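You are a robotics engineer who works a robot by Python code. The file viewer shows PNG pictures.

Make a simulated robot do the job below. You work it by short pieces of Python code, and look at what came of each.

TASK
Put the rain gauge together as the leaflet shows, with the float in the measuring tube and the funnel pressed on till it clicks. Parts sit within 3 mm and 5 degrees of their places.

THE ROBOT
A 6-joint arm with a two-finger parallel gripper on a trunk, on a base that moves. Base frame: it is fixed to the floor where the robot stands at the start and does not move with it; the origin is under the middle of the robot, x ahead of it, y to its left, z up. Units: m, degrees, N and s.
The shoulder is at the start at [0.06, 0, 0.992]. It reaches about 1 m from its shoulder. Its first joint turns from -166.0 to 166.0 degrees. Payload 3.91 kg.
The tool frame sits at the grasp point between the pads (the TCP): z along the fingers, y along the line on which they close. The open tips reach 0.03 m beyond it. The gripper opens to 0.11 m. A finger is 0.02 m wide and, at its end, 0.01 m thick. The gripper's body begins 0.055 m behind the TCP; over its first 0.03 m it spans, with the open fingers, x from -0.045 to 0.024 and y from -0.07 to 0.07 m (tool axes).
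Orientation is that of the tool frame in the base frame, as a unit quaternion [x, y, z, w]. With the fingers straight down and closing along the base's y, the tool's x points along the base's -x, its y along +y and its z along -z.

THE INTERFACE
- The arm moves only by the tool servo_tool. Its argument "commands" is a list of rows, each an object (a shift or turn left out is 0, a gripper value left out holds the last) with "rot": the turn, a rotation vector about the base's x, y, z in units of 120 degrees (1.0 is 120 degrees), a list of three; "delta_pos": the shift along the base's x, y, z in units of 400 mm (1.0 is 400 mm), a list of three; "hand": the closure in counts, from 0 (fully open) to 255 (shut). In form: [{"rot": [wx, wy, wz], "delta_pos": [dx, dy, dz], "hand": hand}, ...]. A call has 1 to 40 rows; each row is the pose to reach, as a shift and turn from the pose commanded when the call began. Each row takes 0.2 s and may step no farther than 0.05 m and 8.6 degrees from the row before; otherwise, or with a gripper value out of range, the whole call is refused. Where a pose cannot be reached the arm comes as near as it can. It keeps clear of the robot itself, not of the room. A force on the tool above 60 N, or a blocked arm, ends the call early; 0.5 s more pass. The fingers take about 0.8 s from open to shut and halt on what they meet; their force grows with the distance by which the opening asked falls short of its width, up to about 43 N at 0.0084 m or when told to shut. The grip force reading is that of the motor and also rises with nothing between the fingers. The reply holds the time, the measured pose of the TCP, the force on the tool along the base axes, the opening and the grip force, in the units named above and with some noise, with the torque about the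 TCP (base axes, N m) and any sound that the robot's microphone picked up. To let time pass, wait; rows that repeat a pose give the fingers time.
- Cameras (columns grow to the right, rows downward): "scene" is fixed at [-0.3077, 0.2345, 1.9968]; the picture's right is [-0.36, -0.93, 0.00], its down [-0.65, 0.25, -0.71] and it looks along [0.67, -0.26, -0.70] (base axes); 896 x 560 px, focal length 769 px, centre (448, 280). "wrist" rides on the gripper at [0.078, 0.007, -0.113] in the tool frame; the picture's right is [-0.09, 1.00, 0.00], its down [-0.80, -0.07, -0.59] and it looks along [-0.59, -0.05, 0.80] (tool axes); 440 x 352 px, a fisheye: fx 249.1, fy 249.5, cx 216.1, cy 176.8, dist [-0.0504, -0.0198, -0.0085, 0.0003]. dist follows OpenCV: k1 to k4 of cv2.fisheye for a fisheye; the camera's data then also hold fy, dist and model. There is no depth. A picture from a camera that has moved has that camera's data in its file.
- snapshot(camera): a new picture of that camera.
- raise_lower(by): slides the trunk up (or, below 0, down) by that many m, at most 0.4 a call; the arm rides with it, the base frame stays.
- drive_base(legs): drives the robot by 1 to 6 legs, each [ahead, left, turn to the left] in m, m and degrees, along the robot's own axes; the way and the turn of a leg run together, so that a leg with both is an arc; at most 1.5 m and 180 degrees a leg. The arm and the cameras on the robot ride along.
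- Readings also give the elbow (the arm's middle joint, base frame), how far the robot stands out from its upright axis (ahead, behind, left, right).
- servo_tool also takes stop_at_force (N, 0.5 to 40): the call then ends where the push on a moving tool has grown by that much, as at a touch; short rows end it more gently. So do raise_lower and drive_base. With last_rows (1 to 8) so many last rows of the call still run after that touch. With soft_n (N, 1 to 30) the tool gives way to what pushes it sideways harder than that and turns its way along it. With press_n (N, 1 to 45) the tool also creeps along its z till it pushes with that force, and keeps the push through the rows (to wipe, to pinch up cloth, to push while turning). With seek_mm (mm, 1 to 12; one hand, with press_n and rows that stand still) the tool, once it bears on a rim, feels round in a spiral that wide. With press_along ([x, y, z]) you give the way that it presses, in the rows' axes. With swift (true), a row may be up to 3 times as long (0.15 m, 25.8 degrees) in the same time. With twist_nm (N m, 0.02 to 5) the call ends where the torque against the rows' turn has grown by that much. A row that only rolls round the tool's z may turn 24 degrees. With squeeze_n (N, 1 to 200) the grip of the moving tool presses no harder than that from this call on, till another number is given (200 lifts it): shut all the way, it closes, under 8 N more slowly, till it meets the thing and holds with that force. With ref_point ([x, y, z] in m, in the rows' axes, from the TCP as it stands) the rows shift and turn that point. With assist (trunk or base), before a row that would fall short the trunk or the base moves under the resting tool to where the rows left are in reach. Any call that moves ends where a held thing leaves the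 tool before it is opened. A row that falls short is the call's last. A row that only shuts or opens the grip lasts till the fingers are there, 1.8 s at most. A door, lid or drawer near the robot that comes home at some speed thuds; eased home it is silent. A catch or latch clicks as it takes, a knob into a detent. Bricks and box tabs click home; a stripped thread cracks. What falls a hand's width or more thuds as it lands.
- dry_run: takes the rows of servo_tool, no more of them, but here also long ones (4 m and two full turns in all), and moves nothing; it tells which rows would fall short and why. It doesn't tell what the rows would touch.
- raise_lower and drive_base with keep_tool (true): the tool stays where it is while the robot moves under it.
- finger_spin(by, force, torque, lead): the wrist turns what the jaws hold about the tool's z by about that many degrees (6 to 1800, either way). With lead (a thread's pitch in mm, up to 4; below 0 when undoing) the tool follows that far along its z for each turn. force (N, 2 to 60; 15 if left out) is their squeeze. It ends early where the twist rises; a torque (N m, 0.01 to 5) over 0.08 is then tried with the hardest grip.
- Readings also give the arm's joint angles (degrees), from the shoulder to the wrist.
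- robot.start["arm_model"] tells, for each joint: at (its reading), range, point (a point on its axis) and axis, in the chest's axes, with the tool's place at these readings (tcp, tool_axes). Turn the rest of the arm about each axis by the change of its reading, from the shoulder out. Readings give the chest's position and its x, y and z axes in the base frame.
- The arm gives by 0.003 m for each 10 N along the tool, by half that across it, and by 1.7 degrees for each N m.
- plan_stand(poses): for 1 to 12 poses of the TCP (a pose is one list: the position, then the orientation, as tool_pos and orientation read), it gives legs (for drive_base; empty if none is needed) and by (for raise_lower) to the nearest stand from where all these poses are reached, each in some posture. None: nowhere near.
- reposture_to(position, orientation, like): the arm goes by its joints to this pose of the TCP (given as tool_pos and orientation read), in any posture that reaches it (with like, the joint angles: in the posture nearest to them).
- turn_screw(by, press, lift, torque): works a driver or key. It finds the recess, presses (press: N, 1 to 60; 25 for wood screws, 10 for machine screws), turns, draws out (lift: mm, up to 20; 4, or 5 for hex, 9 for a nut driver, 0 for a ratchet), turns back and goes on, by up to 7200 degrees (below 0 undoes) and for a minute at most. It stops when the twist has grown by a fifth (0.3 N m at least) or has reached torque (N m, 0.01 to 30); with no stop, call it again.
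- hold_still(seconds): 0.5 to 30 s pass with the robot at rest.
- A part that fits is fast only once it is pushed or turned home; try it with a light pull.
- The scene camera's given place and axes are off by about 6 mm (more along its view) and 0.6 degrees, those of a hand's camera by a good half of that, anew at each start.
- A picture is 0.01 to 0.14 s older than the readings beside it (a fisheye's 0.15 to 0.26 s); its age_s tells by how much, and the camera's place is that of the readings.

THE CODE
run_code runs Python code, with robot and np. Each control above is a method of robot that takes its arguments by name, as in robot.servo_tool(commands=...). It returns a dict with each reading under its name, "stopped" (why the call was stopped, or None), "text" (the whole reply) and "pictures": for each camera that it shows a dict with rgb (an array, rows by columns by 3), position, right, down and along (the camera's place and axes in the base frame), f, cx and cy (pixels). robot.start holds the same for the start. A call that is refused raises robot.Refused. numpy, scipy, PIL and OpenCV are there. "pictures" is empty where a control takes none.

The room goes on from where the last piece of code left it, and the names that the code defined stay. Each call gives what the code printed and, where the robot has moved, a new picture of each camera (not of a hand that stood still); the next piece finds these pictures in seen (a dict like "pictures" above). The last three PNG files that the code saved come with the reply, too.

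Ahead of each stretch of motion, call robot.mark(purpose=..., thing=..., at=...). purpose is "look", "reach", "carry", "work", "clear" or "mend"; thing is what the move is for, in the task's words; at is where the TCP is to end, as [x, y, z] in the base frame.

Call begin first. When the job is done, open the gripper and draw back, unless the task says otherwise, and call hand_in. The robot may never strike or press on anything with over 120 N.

Request:
begin()

```text
The code runs in /workdir/runs/start0.
time_s: 0.0
tool_pos: [0.311, 0.3726, 1.117]
orientation: [-0.001, 1.0, -0.001, 0.0]
force: [-0.2, 0.0, -0.1]
moment: [-0.01, 0.02, 0.02]
grip_width: 0.1099
finger_force: 0.0
joint angles: [-64.3, 18.9, 0.0, 78.1, 0.0, 83.0, 64.3]
elbow: [0.0991, 0.0832, 1.4135]
trunk travel left (down, up): [-0.407, 0.133]
robot x, y, heading: [-0.001, -0.0005, -0.2]
stands out: [0.359, 0.28, 0.446, 0.28]
chest position: [0.0003, 0.0009, 0.992]
chest axes: [[1.0, 0.0, -0.0001], [0.0, 1.0, -0.0011], [0.0001, 0.0011, 1.0]]
at 0 s; pictures: scene, wrist
```

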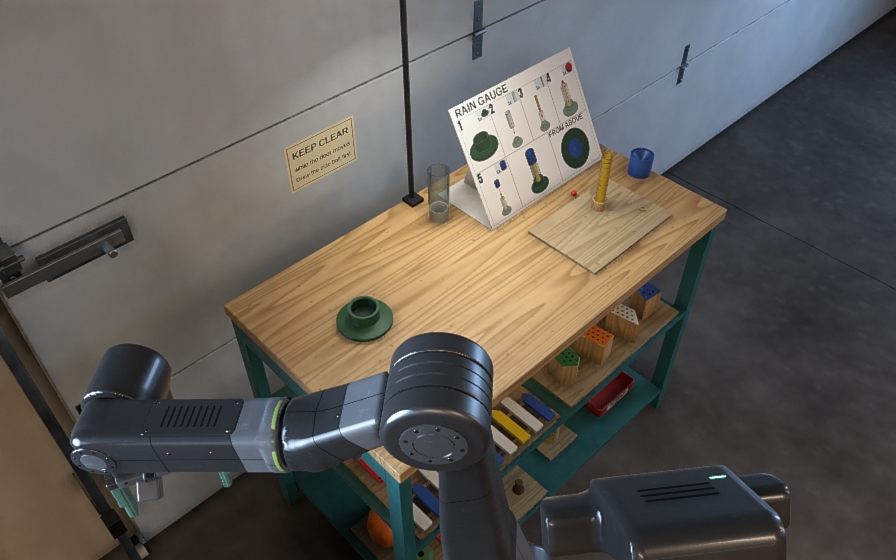

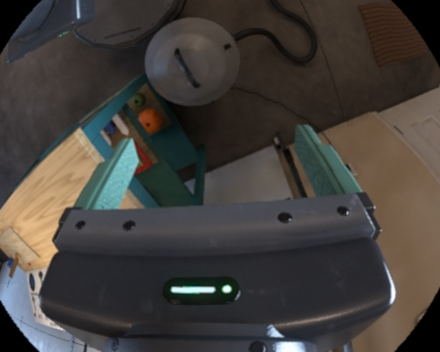

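```python
from PIL import Image
import cv2
print(robot.start.keys())
print(robot.start['arm_model'])
s=robot.start['pictures']['scene']
print({k:v for k,v in s.items() if k!='rgb'})
w=robot.start['pictures']['wrist']
print({k:v for k,v in w.items() if k!='rgb'})
def crop(img,x0,y0,x1,y1,k,name):
    im=Image.fromarray(np.asarray(img).astype(np.uint8)).crop((x0,y0,x1,y1)).resize((int((x1-x0)*k),int((y1-y0)*k)),Image.BICUBIC)
    im.save(name)
ims=[robot.snapshot(camera='scene')['pictures']['scene']['rgb'].astype(float) for i in range(10)]
avg=np.mean(ims,0)
crop(avg,435,35,615,240,6,'a.png')
crop(avg,510,130,690,280,6,'b.png')
crop(avg,320,150,480,350,5,'c.png')
```

```text
dict_keys(['stopped', 'text', 'time_s', 'tool_pos', 'orientation', 'force', 'moment', 'grip_width', 'finger_force', 'joint angles', 'elbow', 'trunk travel left (down, up)', 'robot x, y, heading', 'stands out', 'chest position', 'chest axes', 'pictures', 'arm_model'])
{'at': [-64.29, 18.88, 0.0, 78.14, 0.0, 82.98, 64.29], 'range': [[-164.0, 164.0], [-84.0, 118.0], [0.0, 0.0], [2.0, 152.0], [-164.0, 164.0], [-115.0, 115.0], [-172.0, 172.0]], 'point': [[0.0599, -0.0009, -0.1799], [0.0599, -0.0011, 0.0001], [0.078, 0.0364, 0.1222], [0.0997, 0.0812, 0.4233], [0.1466, 0.1788, 0.3597], [0.3107, 0.3695, 0.33], [0.3107, 0.3695, 0.26]], 'axis': [[0.0001, 0.0011, -1.0], [-0.901, 0.4338, 0.0004], [0.0, 0.0, 0.0], [-0.901, 0.4338, 0.0004], [0.4306, 0.8944, -0.1212], [-0.901, 0.4338, 0.0003], [0.0002, 0.0011, -1.0]], 'slides': [False, False, False, False, False, False, False], 'tcp': [0.3107, 0.3697, 0.125], 'tool_axes': [[-1.0, 0.0, -0.0002], [0.0, 1.0, 0.0011], [0.0002, 0.0011, -1.0]]}
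{'position': array([-0.3077,  0.2345,  1.9968]), 'right': array([-0.3604, -0.9328,  0.    ]), 'down': array([-0.6522,  0.252 , -0.7149]), 'along': array([ 0.6669, -0.2577, -0.6992]), 'f': 769.3, 'cx': 448.0, 'cy': 280.0, 'age_s': 0.101}
{'position': array([0.2319, 0.3791, 1.228 ]), 'right': array([ 0.0871,  0.9962, -0.0011]), 'down': array([ 0.8012, -0.0695,  0.5944]), 'along': array([ 0.5921, -0.0527, -0.8042]), 'f': 249.1, 'cx': 216.1, 'cy': 176.8, 'fy': 249.5, 'dist': array([-0.0504, -0.0198, -0.0085,  0.0003]), 'model': 'fisheye', 'age_s': 0.25}
at 0 s; pictures: a.png, b.png, c.png
```

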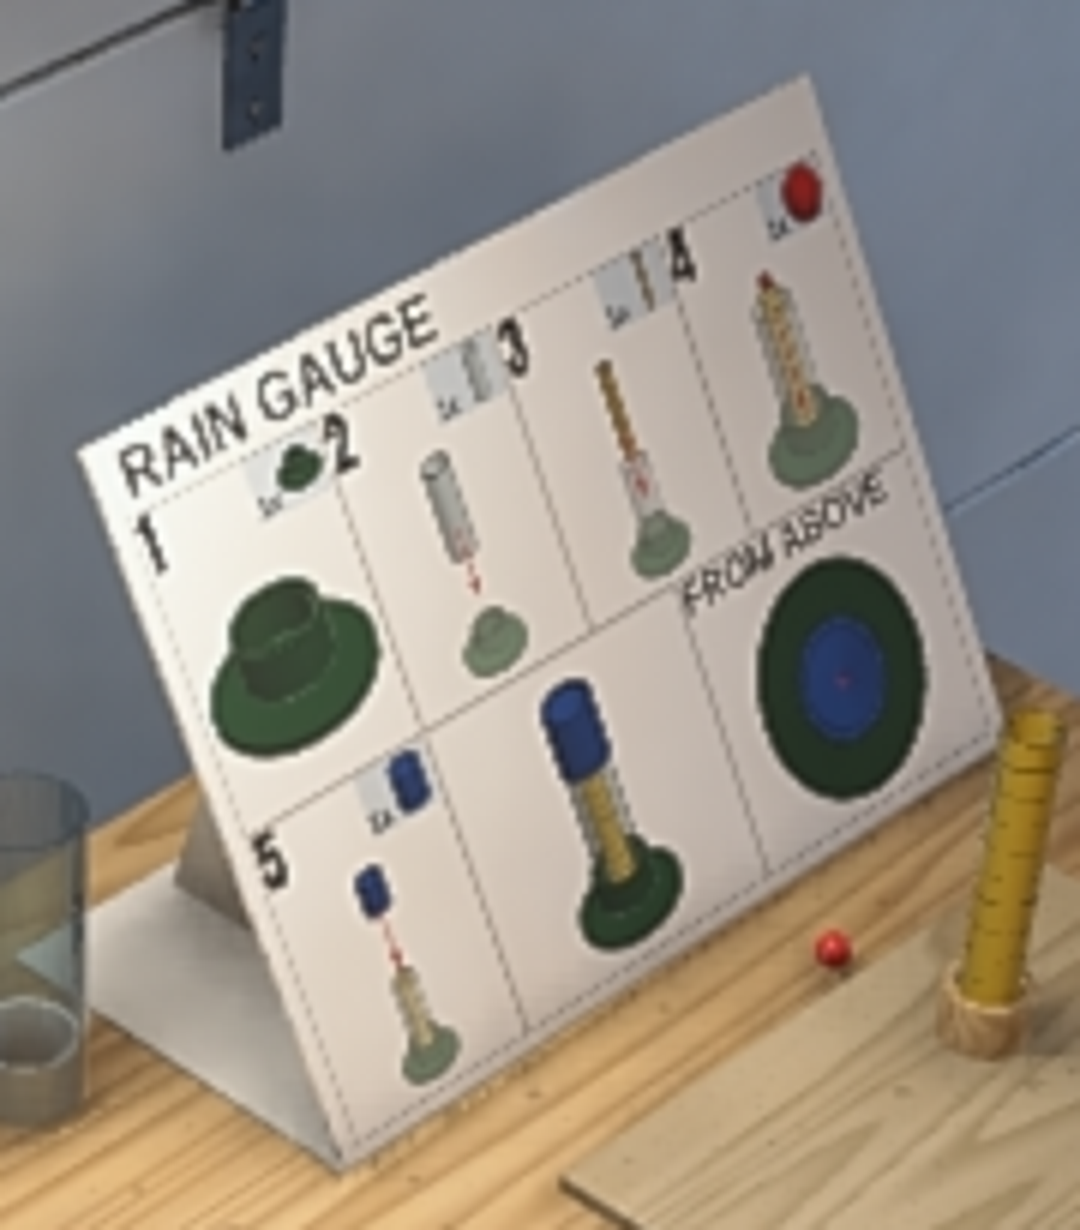

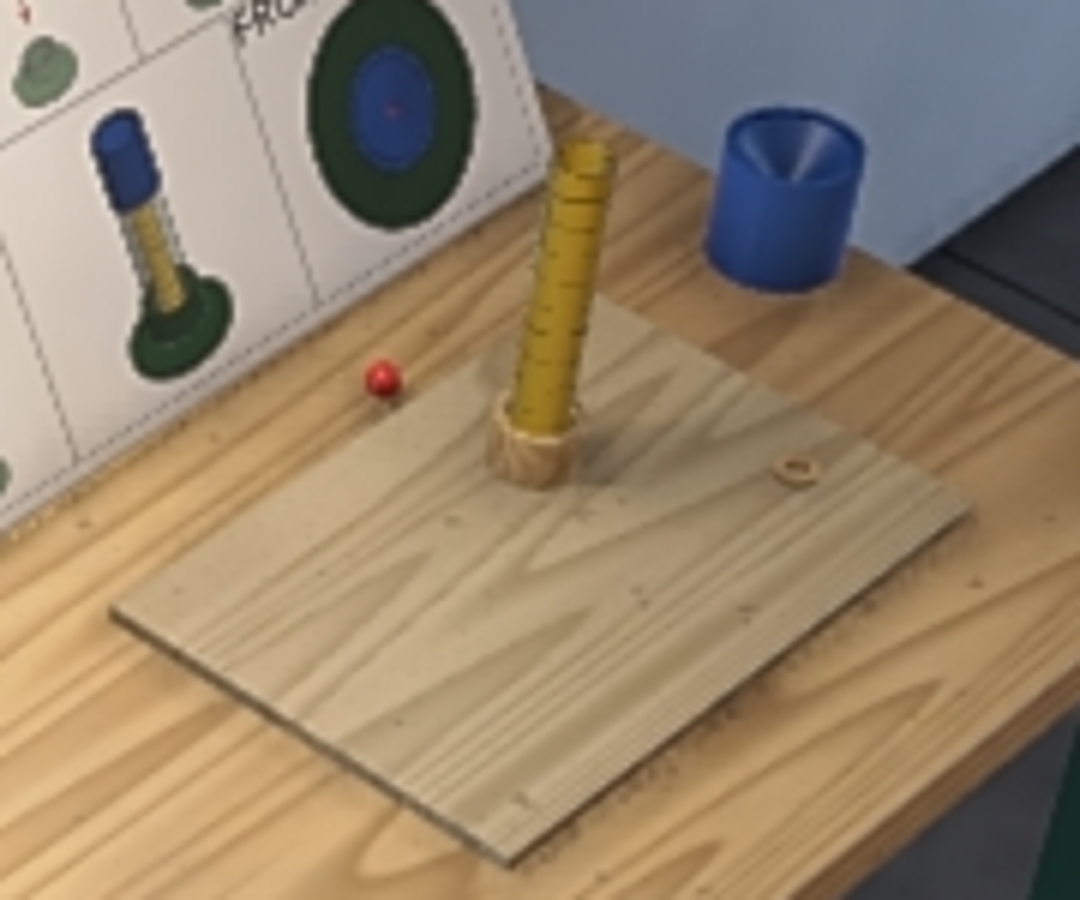

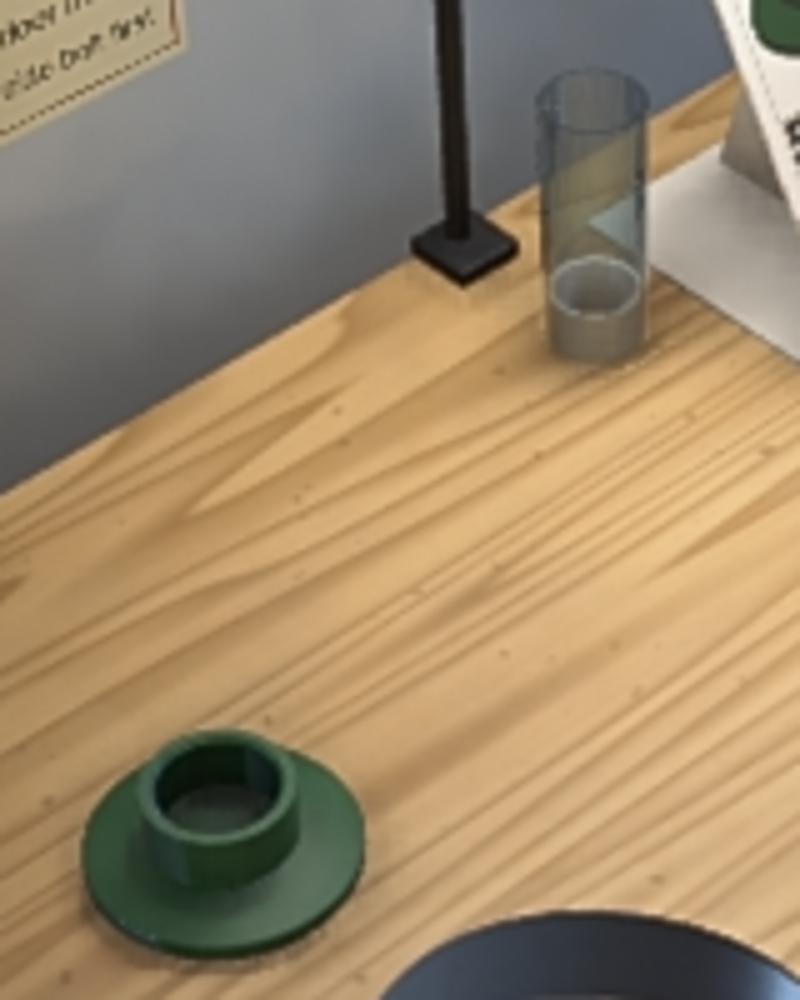

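```python
from scipy.spatial.transform import Rotation as R
from scipy.optimize import least_squares
np.set_printoptions(precision=4,suppress=True)
def ray(c,u,v):
    if c.get('model')=='fisheye':
        K=np.array([[c['f'],0,c['cx']],[0,c['fy'],c['cy']],[0,0,1.]])
        p=cv2.fisheye.undistortPoints(np.array([[[u,v]]],float),K,np.array(c['dist'],float))[0,0]
        x,y=p
    else:
        x=(u-c['cx'])/c['f'];y=(v-c['cy'])/c['f']
    d=c['right']*x+c['down']*y+c['along']
    return np.array(c['position']),d/np.linalg.norm(d)
def onz(c,u,v,z):
    o,d=ray(c,u,v);return o+d*(z-o[2])/d[2]
def proj(c,P):
    P=np.atleast_2d(P)-c['position']
    X=np.stack([P@c['right'],P@c['down'],P@c['along']],1)
    if c.get('model')=='fisheye':
        r=np.hypot(X[:,0],X[:,1]);th=np.arctan2(r,X[:,2]);k=c['dist']
        td=th*(1+k[0]*th**2+k[1]*th**4+k[2]*th**6+k[3]*th**8)
        return np.stack([c['f']*td*X[:,0]/r+c['cx'],c['fy']*td*X[:,1]/r+c['cy']],1)
    return np.stack([c['f']*X[:,0]/X[:,2]+c['cx'],c['f']*X[:,1]/X[:,2]+c['cy']],1)
def tri(obs):
    A=np.zeros((3,3));b=np.zeros(3)
    for c,u,v in obs:
        o,d=ray(c,u,v);M=np.eye(3)-np.outer(d,d);A+=M;b+=M@o
    p=np.linalg.solve(A,b)
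    return p,[proj(c,p)[0]-[u,v] for c,u,v in obs]
S=s;W0=w;avg0=avg.copy()
print(onz(S,658,407,0),onz(S,291,503,0))
for z in [.7,.75,.8,.85,.9]:
    print(z,[onz(S,u,v,z)[:2] for u,v in [(725,210),(225,304),(400,475),(600,145)]])
crop(w['rgb'],0,60,220,352,4,'a.png')
crop(avg,200,250,600,560,3,'b.png')
crop(avg,500,150,800,450,3,'c.png')
```

```text
[ 0.8183 -0.9157  0.    ] [0.907  0.2471 0.    ]
0.7 [array([ 0.9121, -1.0262]), array([1.0422, 0.2714]), array([0.4642, 0.0347]), array([ 1.2974, -0.8645])]
0.75 [array([ 0.865 , -0.9776]), array([0.9901, 0.27  ]), array([0.4345, 0.0424]), array([ 1.2355, -0.8221])]
0.8 [array([ 0.818, -0.929]), array([0.9381, 0.2686]), array([0.4047, 0.0501]), array([ 1.1736, -0.7797])]
0.85 [array([ 0.771 , -0.8804]), array([0.886 , 0.2672]), array([0.3749, 0.0578]), array([ 1.1117, -0.7374])]
0.9 [array([ 0.7239, -0.8318]), array([0.834 , 0.2657]), array([0.3452, 0.0655]), array([ 1.0498, -0.695 ])]
at 0 s; pictures: a.png, b.png, c.png
```

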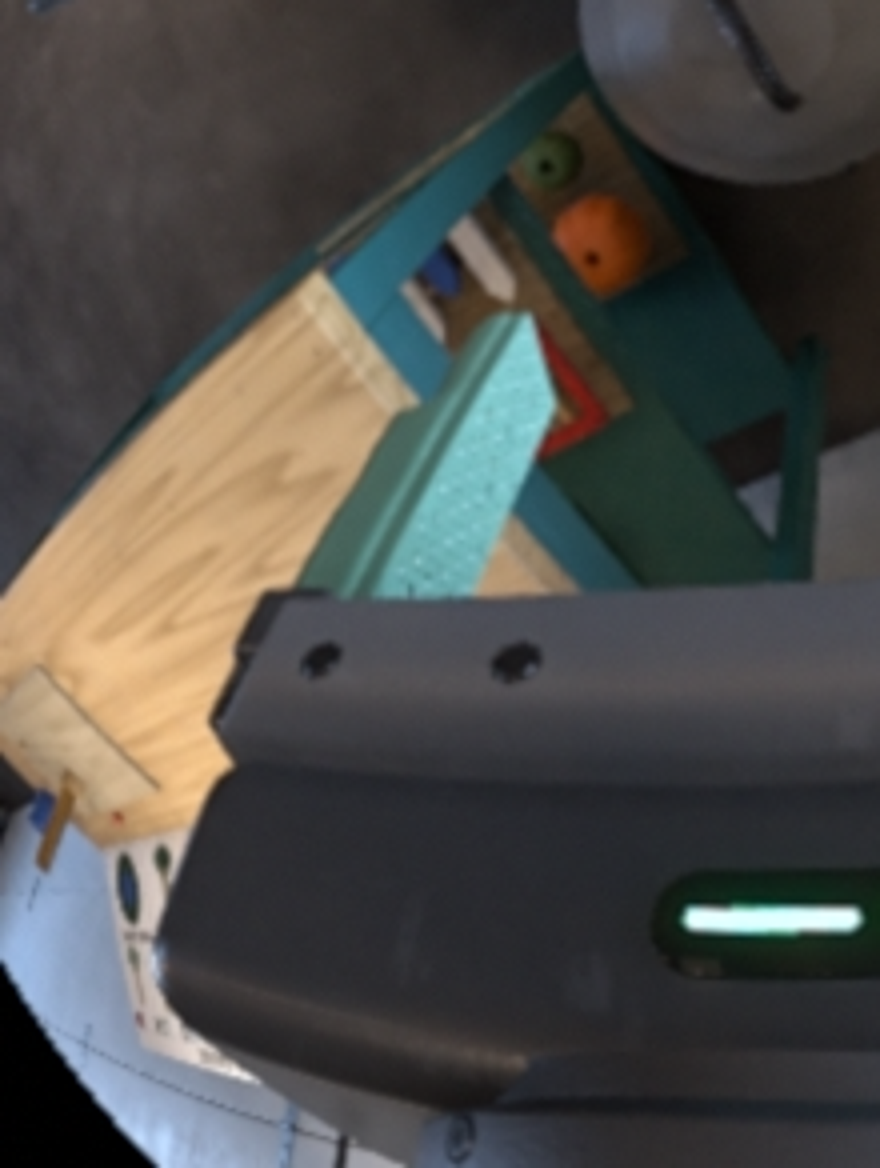

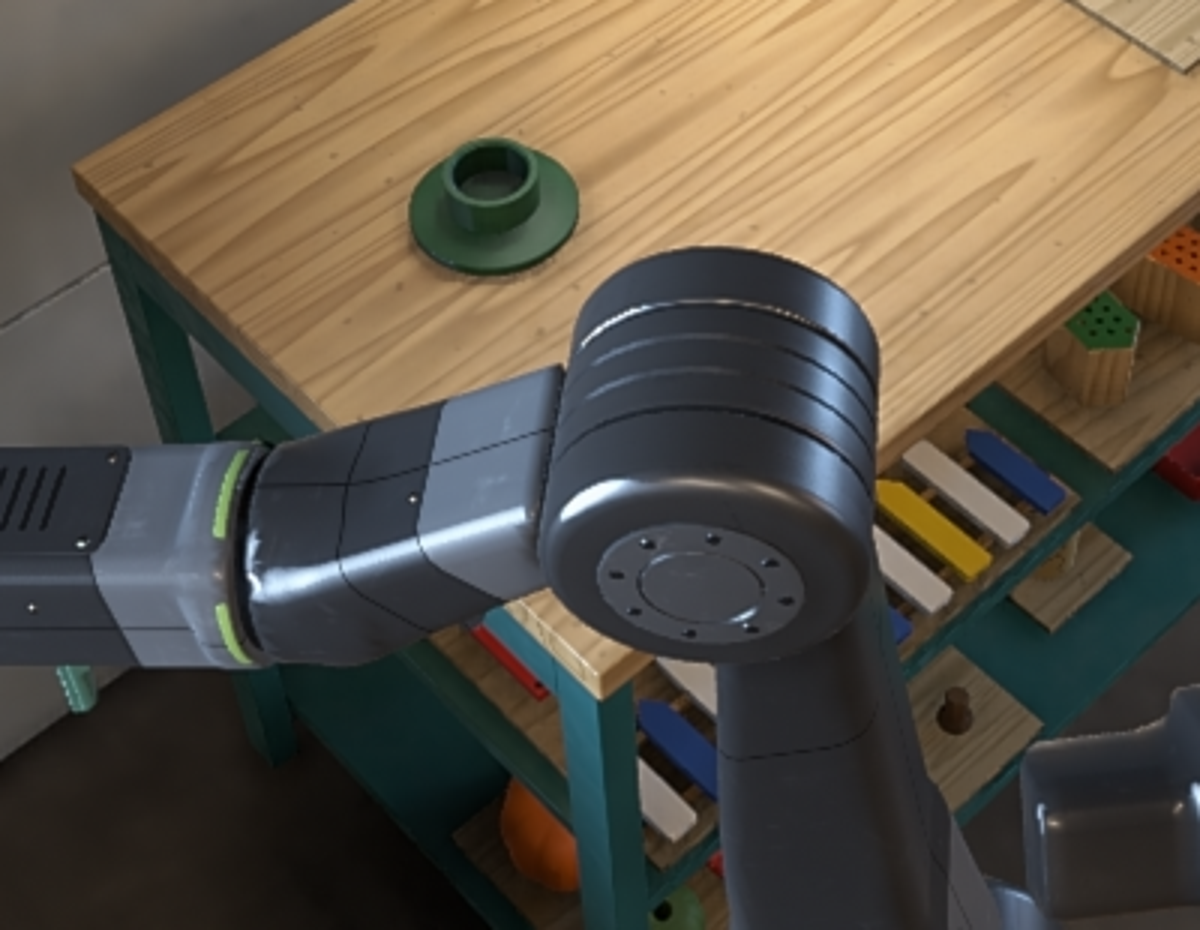

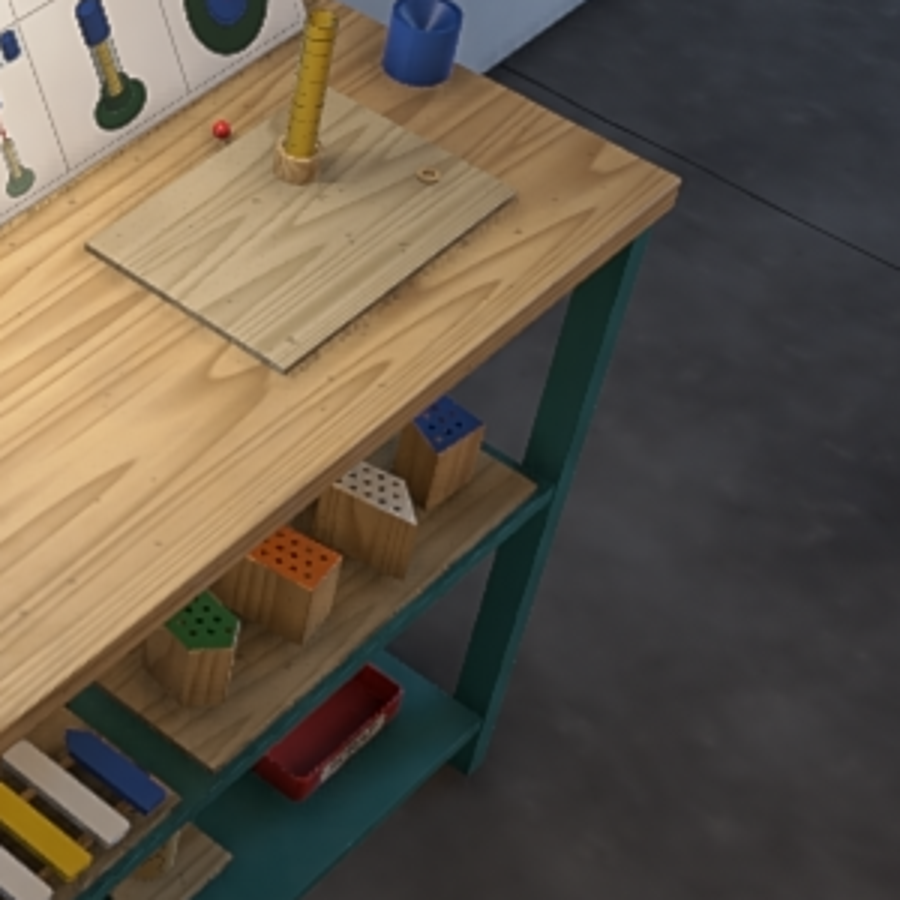

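```python
print('corner',tri([(S,200+601/3,250+674/3),(W0,296/4,60+285/4)]))
print('board near',tri([(S,510+510/6,130+860/6),(W0,40/4,60+663/4)]))
print('board left',tri([(S,510+110/6,130+607/6),(W0,159/4,60+789/4)]))
print('ball',tri([(S,510+383/6,130+379/6),(W0,118/4,60+818/4)]))
print('tube top',tri([(S,510+585/6,130+155/6),(W0,44/4,60+866/4)]))
for z in [0.78,0.8]:
  print(z)
  for n,(u,v) in dict(base=(320+224/5,150+852/5),clear=(320+597/5,150+336/5),yel=(510+532/6,130+462/6),fun=(510+775/6,130+250/6),ball=(510+383/6,130+390/6),leafL=(435+340/6,35+1170/6),leafR=(435+1005/6,35+730/6),pole=(413,200)).items():
    print(n,onz(S,u,v,z))
```

```text
corner (array([0.4034, 0.0501, 0.7964]), [array([0.0583, 1.9885]), array([-0.3041,  1.5819])])
board near (array([ 0.7345, -0.5249,  0.7941]), [array([0.846 , 1.6765]), array([0.2339, 1.0248])])
board left (array([ 0.9132, -0.4435,  0.8021]), [array([0.823 , 1.1736]), array([0.2993, 0.7552])])
ball (array([ 1.0027, -0.6112,  0.8041]), [array([0.656 , 0.9036]), array([0.2272, 0.545 ])])
tube top (array([ 0.9428, -0.651 ,  0.9447]), [array([1.1033, 1.516 ]), array([0.3828, 0.8735])])
0.78
base [ 0.8016 -0.0026  0.78  ]
clear [ 1.0673 -0.2741  0.78  ]
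yel [ 0.9608 -0.6603  0.78  ]
fun [ 1.0527 -0.8328  0.78  ]
ball [ 1.0264 -0.6251  0.78  ]
leafL [ 0.9764 -0.3751  0.78  ]
leafR [ 1.1474 -0.7759  0.78  ]
pole [ 1.155  -0.2357  0.78  ]
0.8
base [0.7833 0.0013 0.8   ]
clear [ 1.0447 -0.2657  0.8   ]
yel [ 0.94   -0.6456  0.8   ]
fun [ 1.0304 -0.8152  0.8   ]
ball [ 1.0045 -0.6109  0.8   ]
leafL [ 0.9553 -0.3651  0.8   ]
leafR [ 1.1235 -0.7593  0.8   ]
pole [ 1.1309 -0.228   0.8   ]
at 0 s; pictures: none, as the robot has not moved
```

```python
ZT=0.797
C0=onz(S,400.3,474.7,ZT);C1=onz(S,726.5,210,ZT)
eb=(C1-C0)/np.linalg.norm(C1-C0);ea=np.array([-eb[1],eb[0],0]);ez=np.array([0,0,1.])
print(ea,eb,np.degrees(np.arctan2(ea[1],ea[0])))
def ab(p): return np.array([(p-C0)@ea,(p-C0)@eb,p[2]])
def xyz(a,b,z): 
    p=C0+a*ea+b*eb;p[2]=z;return p
BL=onz(S,491.7,230,ZT);BR=onz(S,602.5,158,ZT)
print(ab(BL),ab(BR))
for B,(u,v) in [(BL,(447.5,110)),(BR,(569.5,47))]:
    o,d=ray(S,u,v);t=((B-o)@eb)/(d@eb);print(ab(o+t*d))
def circ(c,r,n=60,ax=None):
    t=np.linspace(0,2*np.pi,n);return np.array(c)+r*np.stack([np.cos(t),np.sin(t),0*t],1)
def overlay(c,img,box,k,curves,name):
    x0,y0,x1,y1=box
    im=np.array(Image.fromarray(np.clip(np.asarray(img),0,255).astype(np.uint8)).crop(box).resize((int((x1-x0)*k),int((y1-y0)*k)),Image.BICUBIC))
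    for P in curves:
        q=(proj(c,P)+0.5-[x0,y0])*k-0.5
        for p in q: cv2.circle(im,(int(round(p[0])),int(round(p[1]))),1,(255,0,255),-1)
    Image.fromarray(im).save(name)
def height(c,p,u,v):
    o,d=ray(c,u,v);t=((p-o)[:2]@d[:2])/(d[:2]@d[:2]);return o+t*d
pc=onz(S,320+597/5-.5,150+338/5-.5,ZT);print('clear',pc,ab(pc),height(S,pc,320+593/5-.5,150+100/5-.5), 100/5/769.3*((pc-S['position'])@S['along']))
pb=onz(S,320+224/5-.5,150+849/5-.5,ZT+.006);print('base',pb,ab(pb),height(S,pb,320+218/5-.5,150+787/5-.5), np.array([284,160,126])/5/769.3*((pb-S['position'])@S['along']))
py=onz(S,510+532/6-.5,130+462/6-.5,ZT+.005);print('yel',py,ab(py),height(S,py,510+585/6-.5,130+155/6-.5), np.array([62,92])/6/769.3*((py-S['position'])@S['along']))
pf=onz(S,510+775/6-.5,130+248/6-.5,ZT);print('fun',pf,ab(pf),height(S,pf,510+794/6-.5,130+145/6-.5), np.array([135])/6/769.3*((pf-S['position'])@S['along']))
pp=onz(S,320+459/5-.5,150+236/5-.5,ZT+.01);print('pole',pp,ab(pp))
crop(avg,400,140,500,240,10,'a.png')
crop(avg,490,60,590,160,10,'b.png')
crop(avg,480,130,580,230,10,'c.png')
```

```text
[0.9222 0.3866 0.    ] [ 0.3866 -0.9222  0.    ] 22.742917279334574
[0.348  0.5966 0.797 ] [0.347  1.0213 0.797 ]
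[0.5003 0.5966 1.0584]
[0.4978 1.0213 1.0592]
clear [ 1.0489 -0.266   0.797 ] [0.4704 0.5387 0.797 ] [ 1.0491 -0.2653  0.9391] 0.048682937637128366
base [0.784  0.0019 0.803 ] [0.3296 0.1892 0.803 ] [0.7839 0.0015 0.8408] [0.1198 0.0675 0.0532]
yel [ 0.9401 -0.644   0.802 ] [0.2238 0.8452 0.802 ] [ 0.9402 -0.6438  0.954 ] [0.0254 0.0377]
fun [ 1.0374 -0.8186  0.797 ] [0.2461 1.0439 0.797 ] [ 1.0381 -0.8176  0.8507] [0.0587]
pole [ 1.1364 -0.2257  0.807 ] [0.5667 0.5354 0.807 ]
at 0 s; pictures: a.png, b.png, c.png
```

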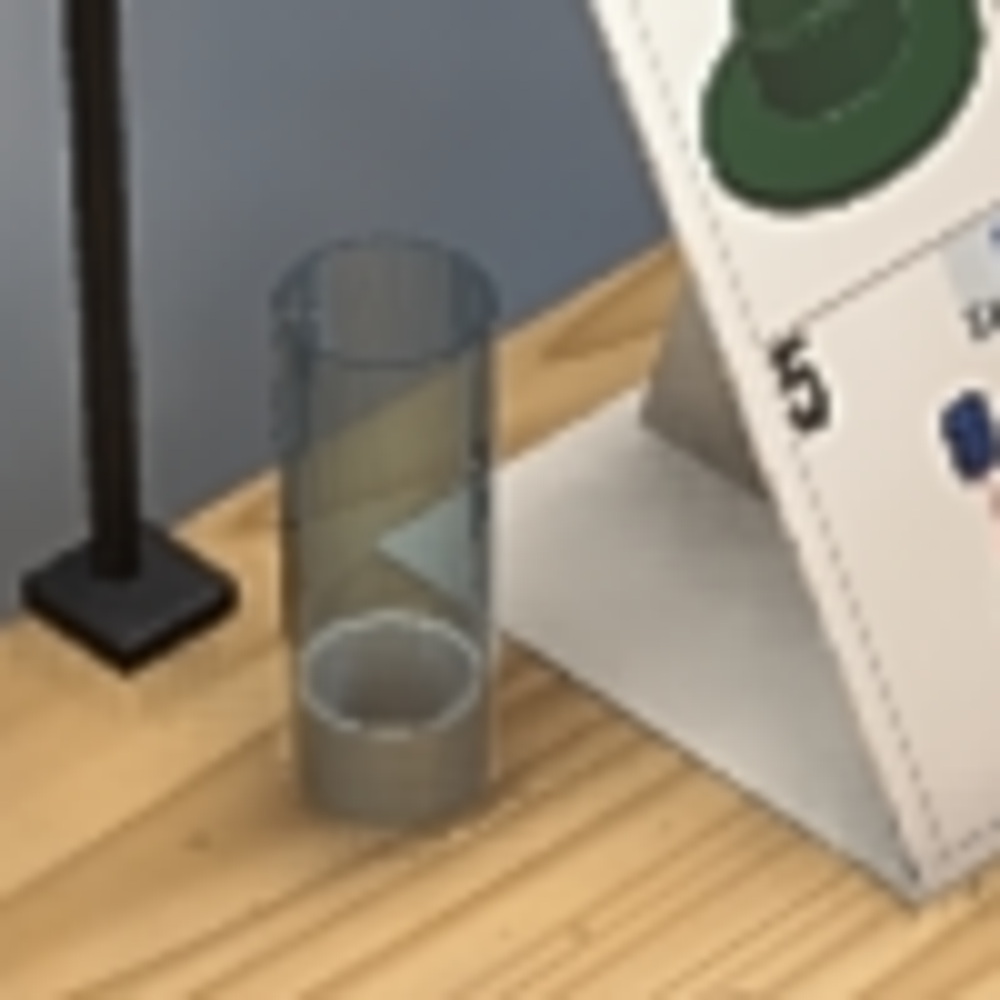

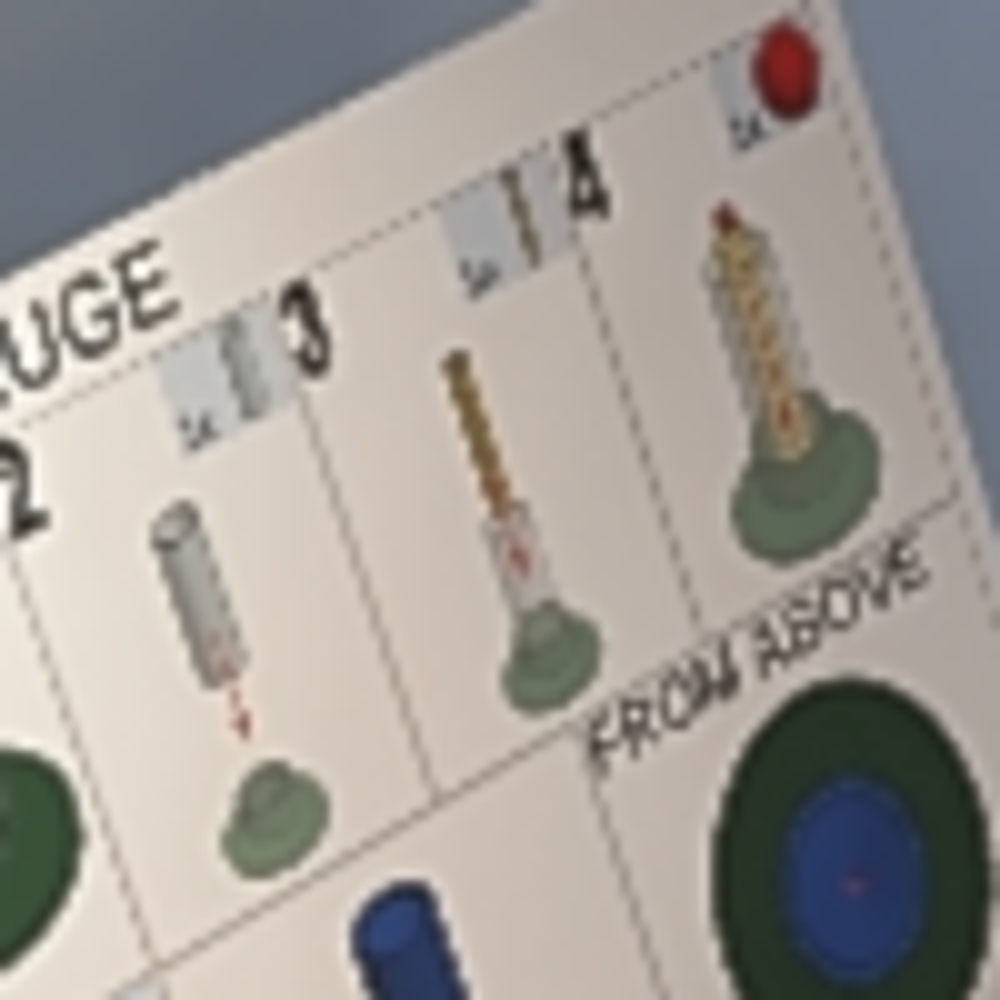

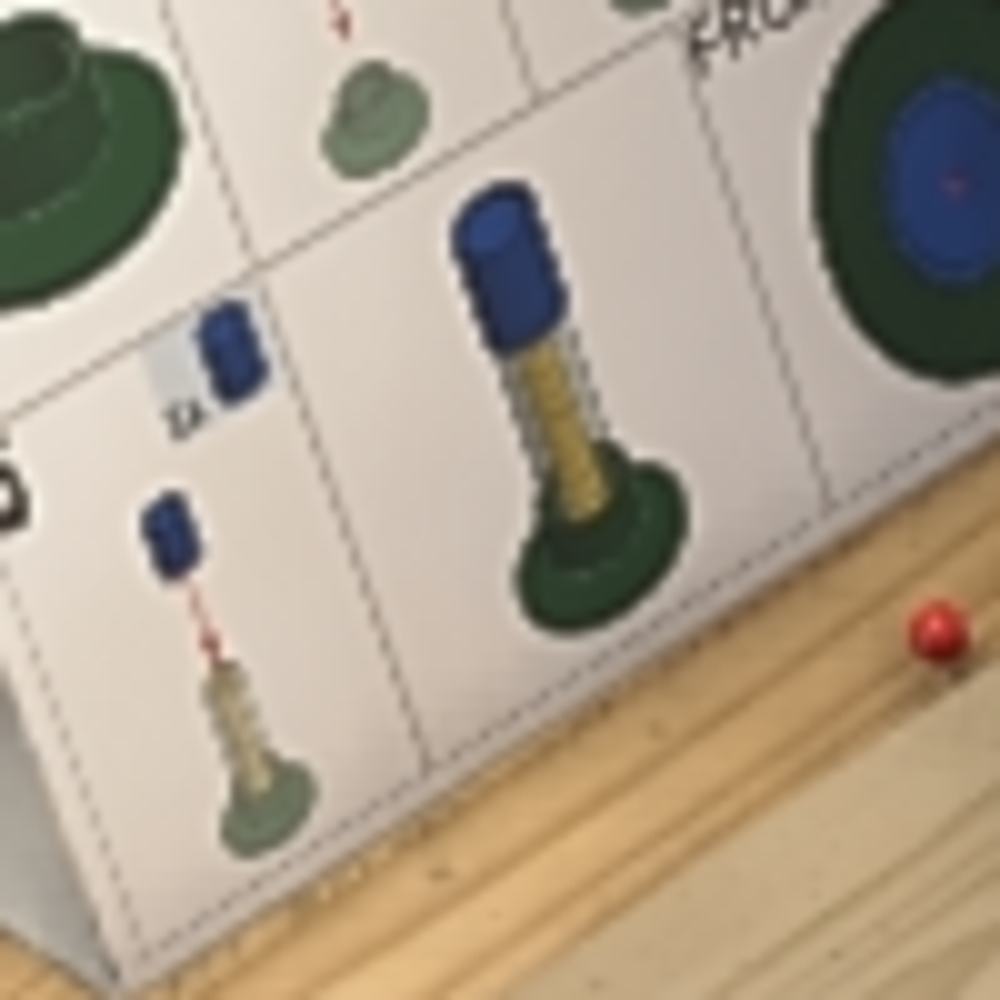

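```python
def ori(az,t):
    # az: approach azimuth from +a toward +b ; t: tilt from straight down; camera on the near/lower side
    az=np.radians(az);t=np.radians(t)
    h=ea*np.cos(az)+eb*np.sin(az)
    z=h*np.sin(t)-ez*np.cos(t);x=-h*np.cos(t)-ez*np.sin(t)
    return R.from_matrix(np.stack([x,np.cross(z,x),z],1))
def box(x0,x1,y0,y1,z0,z1,n=7):
    return np.stack(np.meshgrid(np.linspace(x0,x1,n),np.linspace(y0,y1,n*2),np.linspace(z0,z1,n)),-1).reshape(-1,3)
def hand(op):
    return np.vstack([box(-.01,.01,-op/2-.012,op/2+.012,-.0,.03),box(-.012,.012,-op/2-.02,op/2+.02,-.055,.0),box(-.045,.024,-.07,.07,-.085,-.055),box(-.05,.04,-.07,.07,-.135,-.085),box(-.05,.05,-.055,.055,-.3,-.135),box(.03,.1,-.03,.04,-.14,-.095)])
leaf=np.array([xyz(.348+.152*s,b,.797+.2615*s) for s in np.linspace(0,1,80) for b in np.linspace(.5966,1.02,80)])
pole=np.array([xyz(.5667,.5354,z) for z in np.linspace(.8,1.5,200)])
from scipy.spatial import cKDTree
Tl=cKDTree(leaf);Tp=cKDTree(pole)
P=xyz(.4704,.5387,.918)
for t in [0,20,30,40,50]:
    print(t,[(az,round(Tl.query(ori(az,t).apply(hand(.075))+P)[0].min()*1000),round(Tp.query(ori(az,t).apply(hand(.075))+P)[0].min()*1000-7)) for az in [30,45,55,65,75,90]])
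st=xyz(-.33,.56,0);print(st)
poses=[list(P)+list(ori(55,30).as_quat()),list(xyz(.33,.19,1.12))+list(ori(-30,0).as_quat()),list(xyz(.246,1.044,.83))+list(ori(30,0).as_quat()),list(xyz(.295,.842,.83))+list(ori(0,0).as_quat())]
print(robot.plan_stand(poses=[[float(x) for x in p] for p in poses])['text'])
crop(avg,500,400,896,560,3,'a.png')
crop(W0['rgb'],0,0,300,130,4,'b.png')
crop(avg,50,320,250,560,4,'c.png')
```

```text
0 [(30, 1, 25), (45, 1, 9), (55, 1, 4), (65, 1, 12), (75, 5, 17), (90, 8, 19)]
20 [(30, 1, 51), (45, 8, 35), (55, 16, 24), (65, 23, 17), (75, 29, 17), (90, 35, 19)]
30 [(30, 7, 51), (45, 15, 40), (55, 18, 35), (65, 24, 25), (75, 30, 19), (90, 37, 19)]
40 [(30, 12, 48), (45, 16, 37), (55, 18, 33), (65, 25, 34), (75, 26, 26), (90, 33, 19)]
50 [(30, 12, 45), (45, 15, 35), (55, 19, 32), (65, 24, 33), (75, 23, 32), (90, 30, 21)]
[ 0.319 -0.595  0.   ]
legs: [[0.3, -0.525, 0.0]]
by: 0.1
at 0 s; pictures: scene, wrist, a.png, b.png, c.png
```

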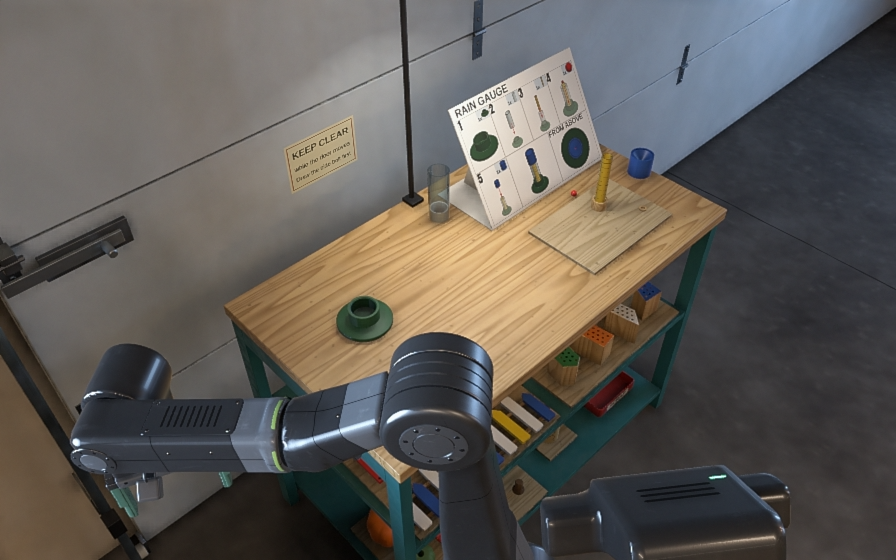

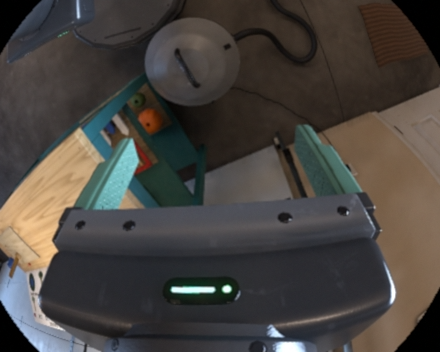

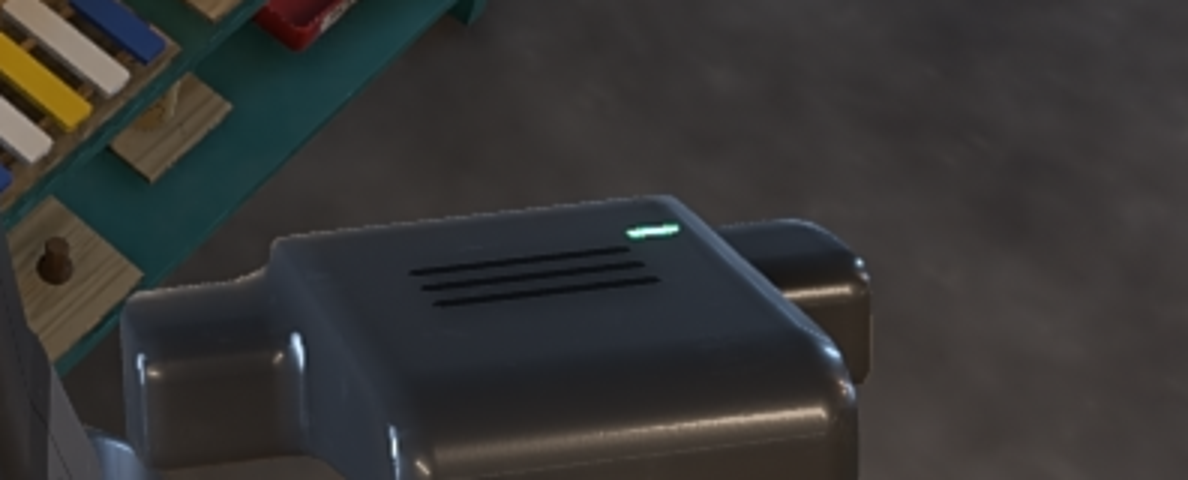

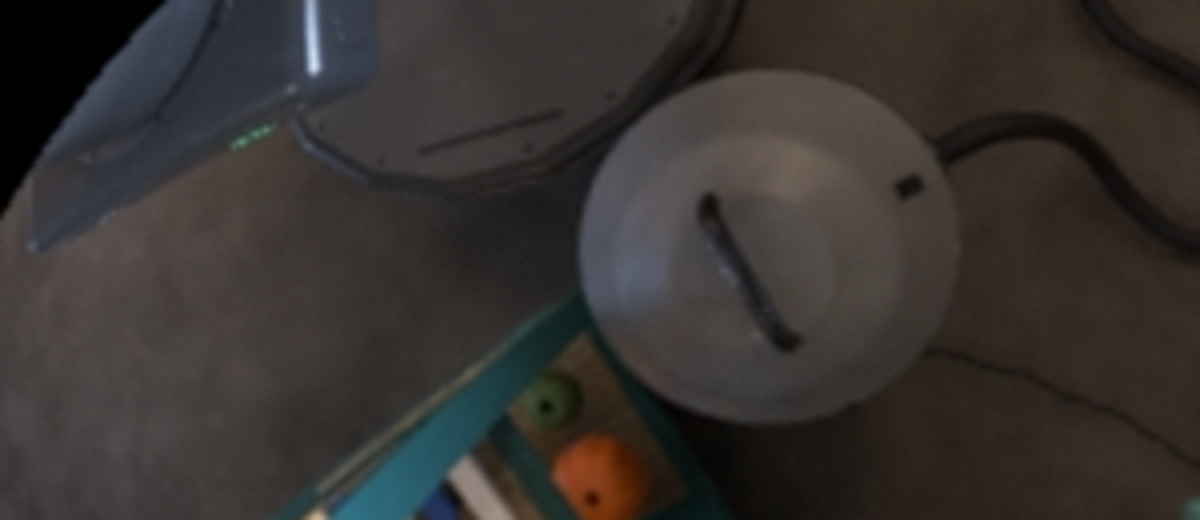

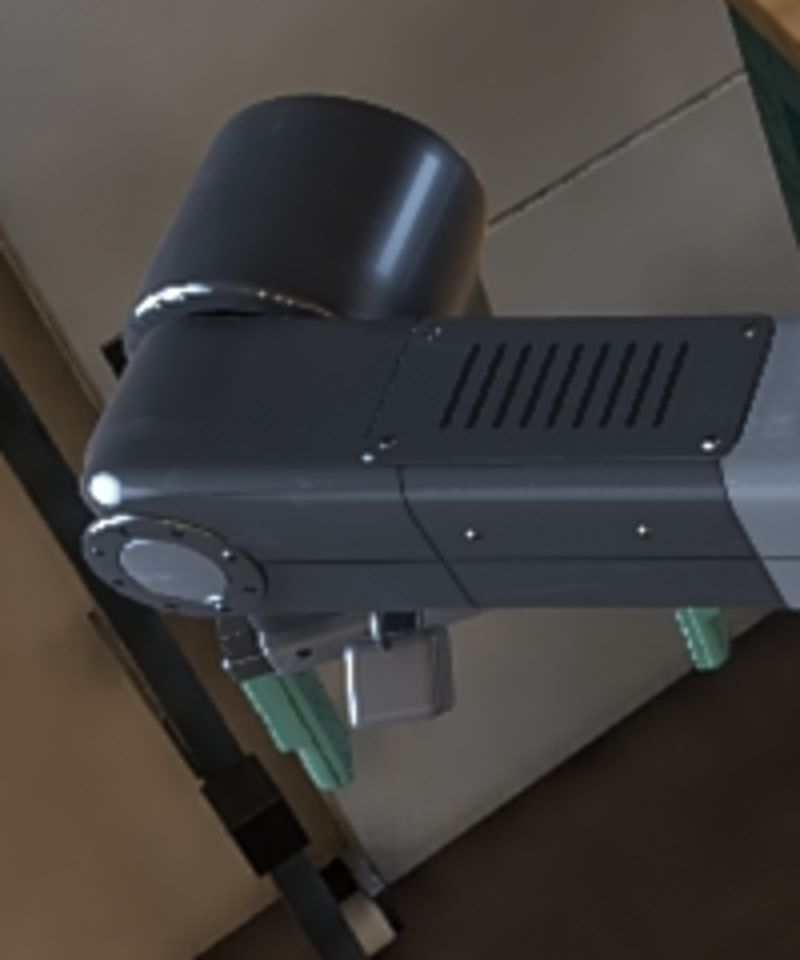

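```python
robot.mark(purpose='reach',thing='outer tube',at=[0.617,-0.202,1.117])
r=robot.drive_base(legs=[[0.308,-0.573,0]])
print(r['text'])
```

```text
time_s: 3.7
tool_pos: [0.6197, -0.2035, 1.1159]
orientation: [0.003, 1.0, -0.001, 0.0]
force: [1.2, -0.9, -0.1]
moment: [-0.01, -0.01, 0.0]
grip_width: 0.1099
finger_force: 0.0
joint angles: [-64.3, 18.9, 0.0, 78.2, 0.0, 83.0, 64.3]
elbow: [0.4082, -0.4928, 1.4155]
trunk travel left (down, up): [-0.407, 0.133]
robot x, y, heading: [0.3059, -0.5754, -0.1]
stands out: [0.358, 0.28, 0.446, 0.28]
chest position: [0.3074, -0.5731, 0.9927]
chest axes: [[1.0, -0.0046, 0.0], [0.0046, 1.0, -0.0013], [0.0, 0.0013, 1.0]]
at 4 s; pictures: scene, wrist
```

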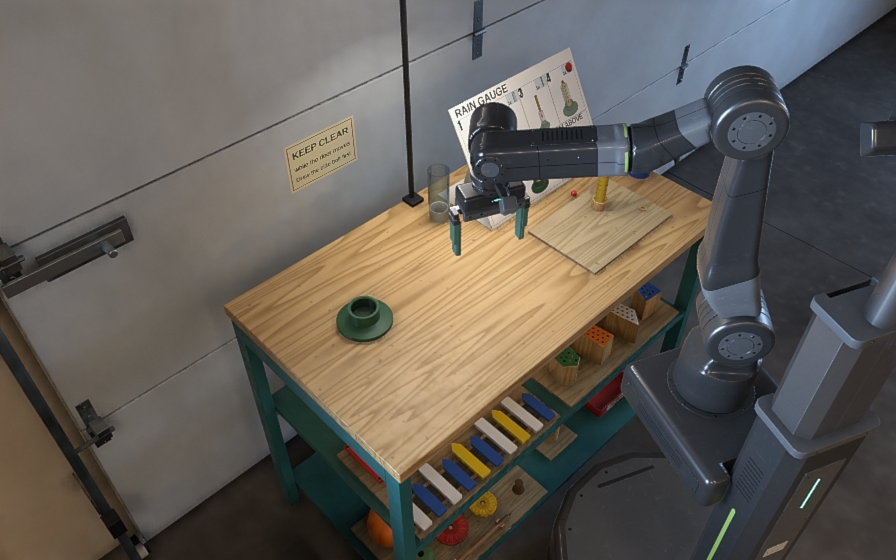

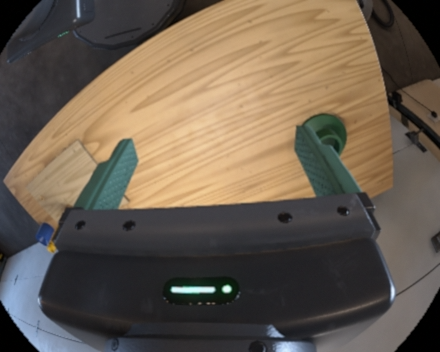

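```python
from scipy.spatial.transform import Slerp
from scipy.interpolate import PchipInterpolator
V=[]
def look(n=8):
    ws=[robot.snapshot(camera='wrist') for i in range(n)]
    ss=[robot.snapshot(camera='scene') for i in range(n)]
    c=dict(ws[-1]['pictures']['wrist'])
    for k in ['position','right','down','along']: c[k]=np.mean([x['pictures']['wrist'][k] for x in ws],0)
    c['rgb']=np.mean([x['pictures']['wrist']['rgb'] for x in ws],0)
    c['scene']=np.mean([x['pictures']['scene']['rgb'] for x in ss],0)
    c['raw']=[{k:v for k,v in x.items() if k!='pictures'} for x in ws]
    c['allpos']=np.array([x['pictures']['wrist']['position'] for x in ws])
    V.append(c);return c
c=look();print(c['raw'][0],c['raw'][1]);print(c['allpos'])
def rows_for(p0,R0,wps,vmax=.04,wmax=7,hand=None,nmin=3,blend=0.18):
    # wps: list of (pos,Rot); smooth path through them
    Ps=np.array([p0]+[w[0] for w in wps]);Rs=R.concatenate([R0]+[w[1] for w in wps])
    L=[max(np.linalg.norm(Ps[i+1]-Ps[i])/vmax,np.degrees((Rs[i+1]*Rs[i].inv()).magnitude())/wmax,1e-3) for i in range(len(wps))]
    s=np.r_[0,np.cumsum(L)];n=max(nmin,int(np.ceil(s[-1]))+3)
    v=np.minimum(1,np.minimum((np.arange(n)+.5)/3,(n-np.arange(n)-.5)/3));u=np.cumsum(v)/v.sum()*s[-1];u[-1]=s[-1]
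    pp=PchipInterpolator(s,Ps)(u);rr=Slerp(s,Rs)(np.clip(u,0,s[-1]))
    rows=[]
    for i in range(n):
        d={'delta_pos':[float(x) for x in (pp[i]-p0)/.4],'rot':[float(x) for x in np.degrees((rr[i]*R0.inv()).as_rotvec())/120]}
        if hand is not None:
            h=hand((i+1)/n) if callable(hand) else hand
            if h is not None: d['hand']=int(round(h))
        rows.append(d)
    return rows
def cnt(op): return int(round(255*(1-op/.11)))
def pose(r): return np.array(r['tool_pos']),R.from_quat(r['orientation'])
p0,R0=pose(r)
Rg=ori(65,30);zg=Rg.apply([0,0,1]);Pg=xyz(.4704,.5387,.918)
hg=zg.copy();hg[2]=0;hg/=np.linalg.norm(hg)
pre=Pg-hg*.075+ez*.055
print(pre,ab(pre),ab(p0))
rows=rows_for(p0,R0,[(xyz(.30,.33,1.03),ori(45,18)),(pre,Rg),(Pg,Rg)])
print(len(rows),robot.dry_run(commands=rows)['text'])
```

```text
{'stopped': None, 'text': 'taken', 'taken': ''} {'stopped': None, 'text': 'taken', 'taken': ''}
[[ 0.5413 -0.197   1.2274]
 [ 0.5413 -0.197   1.2274]
 [ 0.5413 -0.197   1.2274]
 [ 0.5413 -0.197   1.2274]
 [ 0.5413 -0.197   1.2274]
 [ 0.5413 -0.197   1.2274]
 [ 0.5413 -0.197   1.2274]
 [ 0.5413 -0.197   1.2274]]
[ 0.9934 -0.2155  0.973 ] [0.4387 0.4707 0.973 ] [0.0987 0.3151 1.1159]
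16 every row is in reach
at 4 s; pictures: scene, wrist
```

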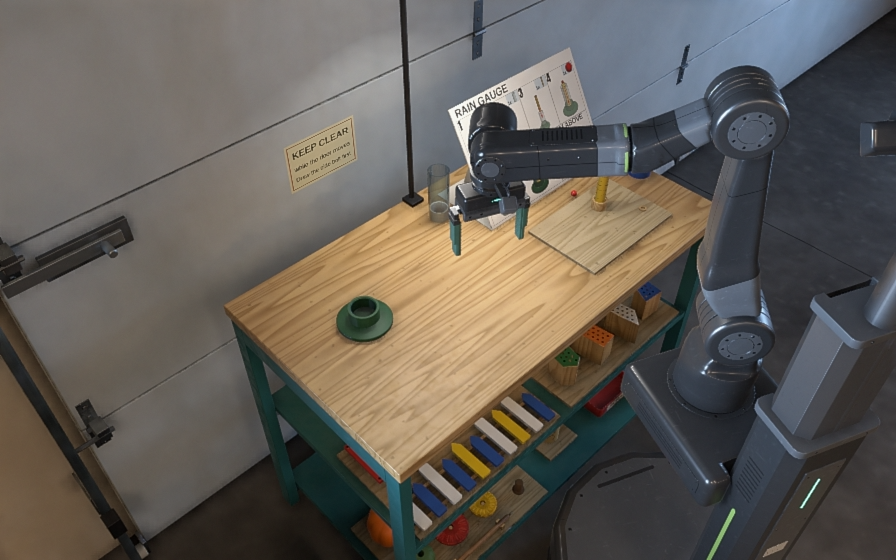

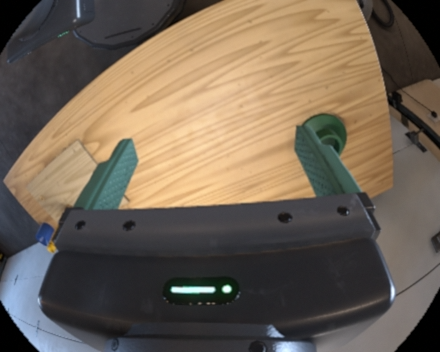

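```python
CP,CR=p0.copy(),R0
V[-1]['pose']=pose(r)
def brief(r):
    print({k:r.get(k) for k in ['stopped','time_s','tool_pos','orientation','force','moment','grip_width','finger_force','joint angles','trunk travel left (down, up)']})
    for l in r['text'].split('\n'):
        if l.split(':')[0] not in ['time_s','tool_pos','orientation','force','moment','grip_width','finger_force','joint angles','elbow','trunk travel left (down, up)','robot x, y, heading','stands out','chest position','chest axes']: print('  >>',l)
def go(wps,hand=None,vmax=.04,wmax=7,hold=0,nmin=3,**kw):
    global CP,CR,r
    rows=rows_for(CP,CR,wps,vmax,wmax,hand,nmin)
    rows+= [rows[-1]]*hold
    r=robot.servo_tool(commands=rows,**kw)
    if r['stopped']: CP,CR=pose(r)
    else: CP,CR=np.array(wps[-1][0]),wps[-1][1]
    brief(r);p,q=pose(r);print('err mm',(p-wps[-1][0])*1000,'deg',np.degrees((q*wps[-1][1].inv()).as_rotvec()))
    return r
def L(p): return [float(x) for x in p]
robot.mark(purpose='reach',thing='outer tube',at=L(Pg))
go([(xyz(.32,.38,1.03),ori(42,20)),(pre,Rg)],hand=lambda s:cnt(.08))
c=look();c['pose']=pose(r)
crop(c['rgb'],80,0,360,230,4,'a.png')
```

```text
{'stopped': None, 'time_s': 7.5, 'tool_pos': [0.9933, -0.2163, 0.9737], 'orientation': [0.348, 0.901, -0.095, 0.243], 'force': [0.1, -0.2, -0.5], 'moment': [0.02, -0.02, 0.0], 'grip_width': 0.0802, 'finger_force': 0.0, 'joint angles': [-42.7, 59.7, 0.0, 43.7, -31.0, 75.8, 92.2], 'trunk travel left (down, up)': [-0.407, 0.133]}
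  >> joints allow a turn about the tool's z of: [80.0, -260.0]
err mm [-0.144  -0.7634  0.7   ] deg [-0.2439 -0.0929 -0.0114]
at 8 s; pictures: scene, wrist, a.png
```

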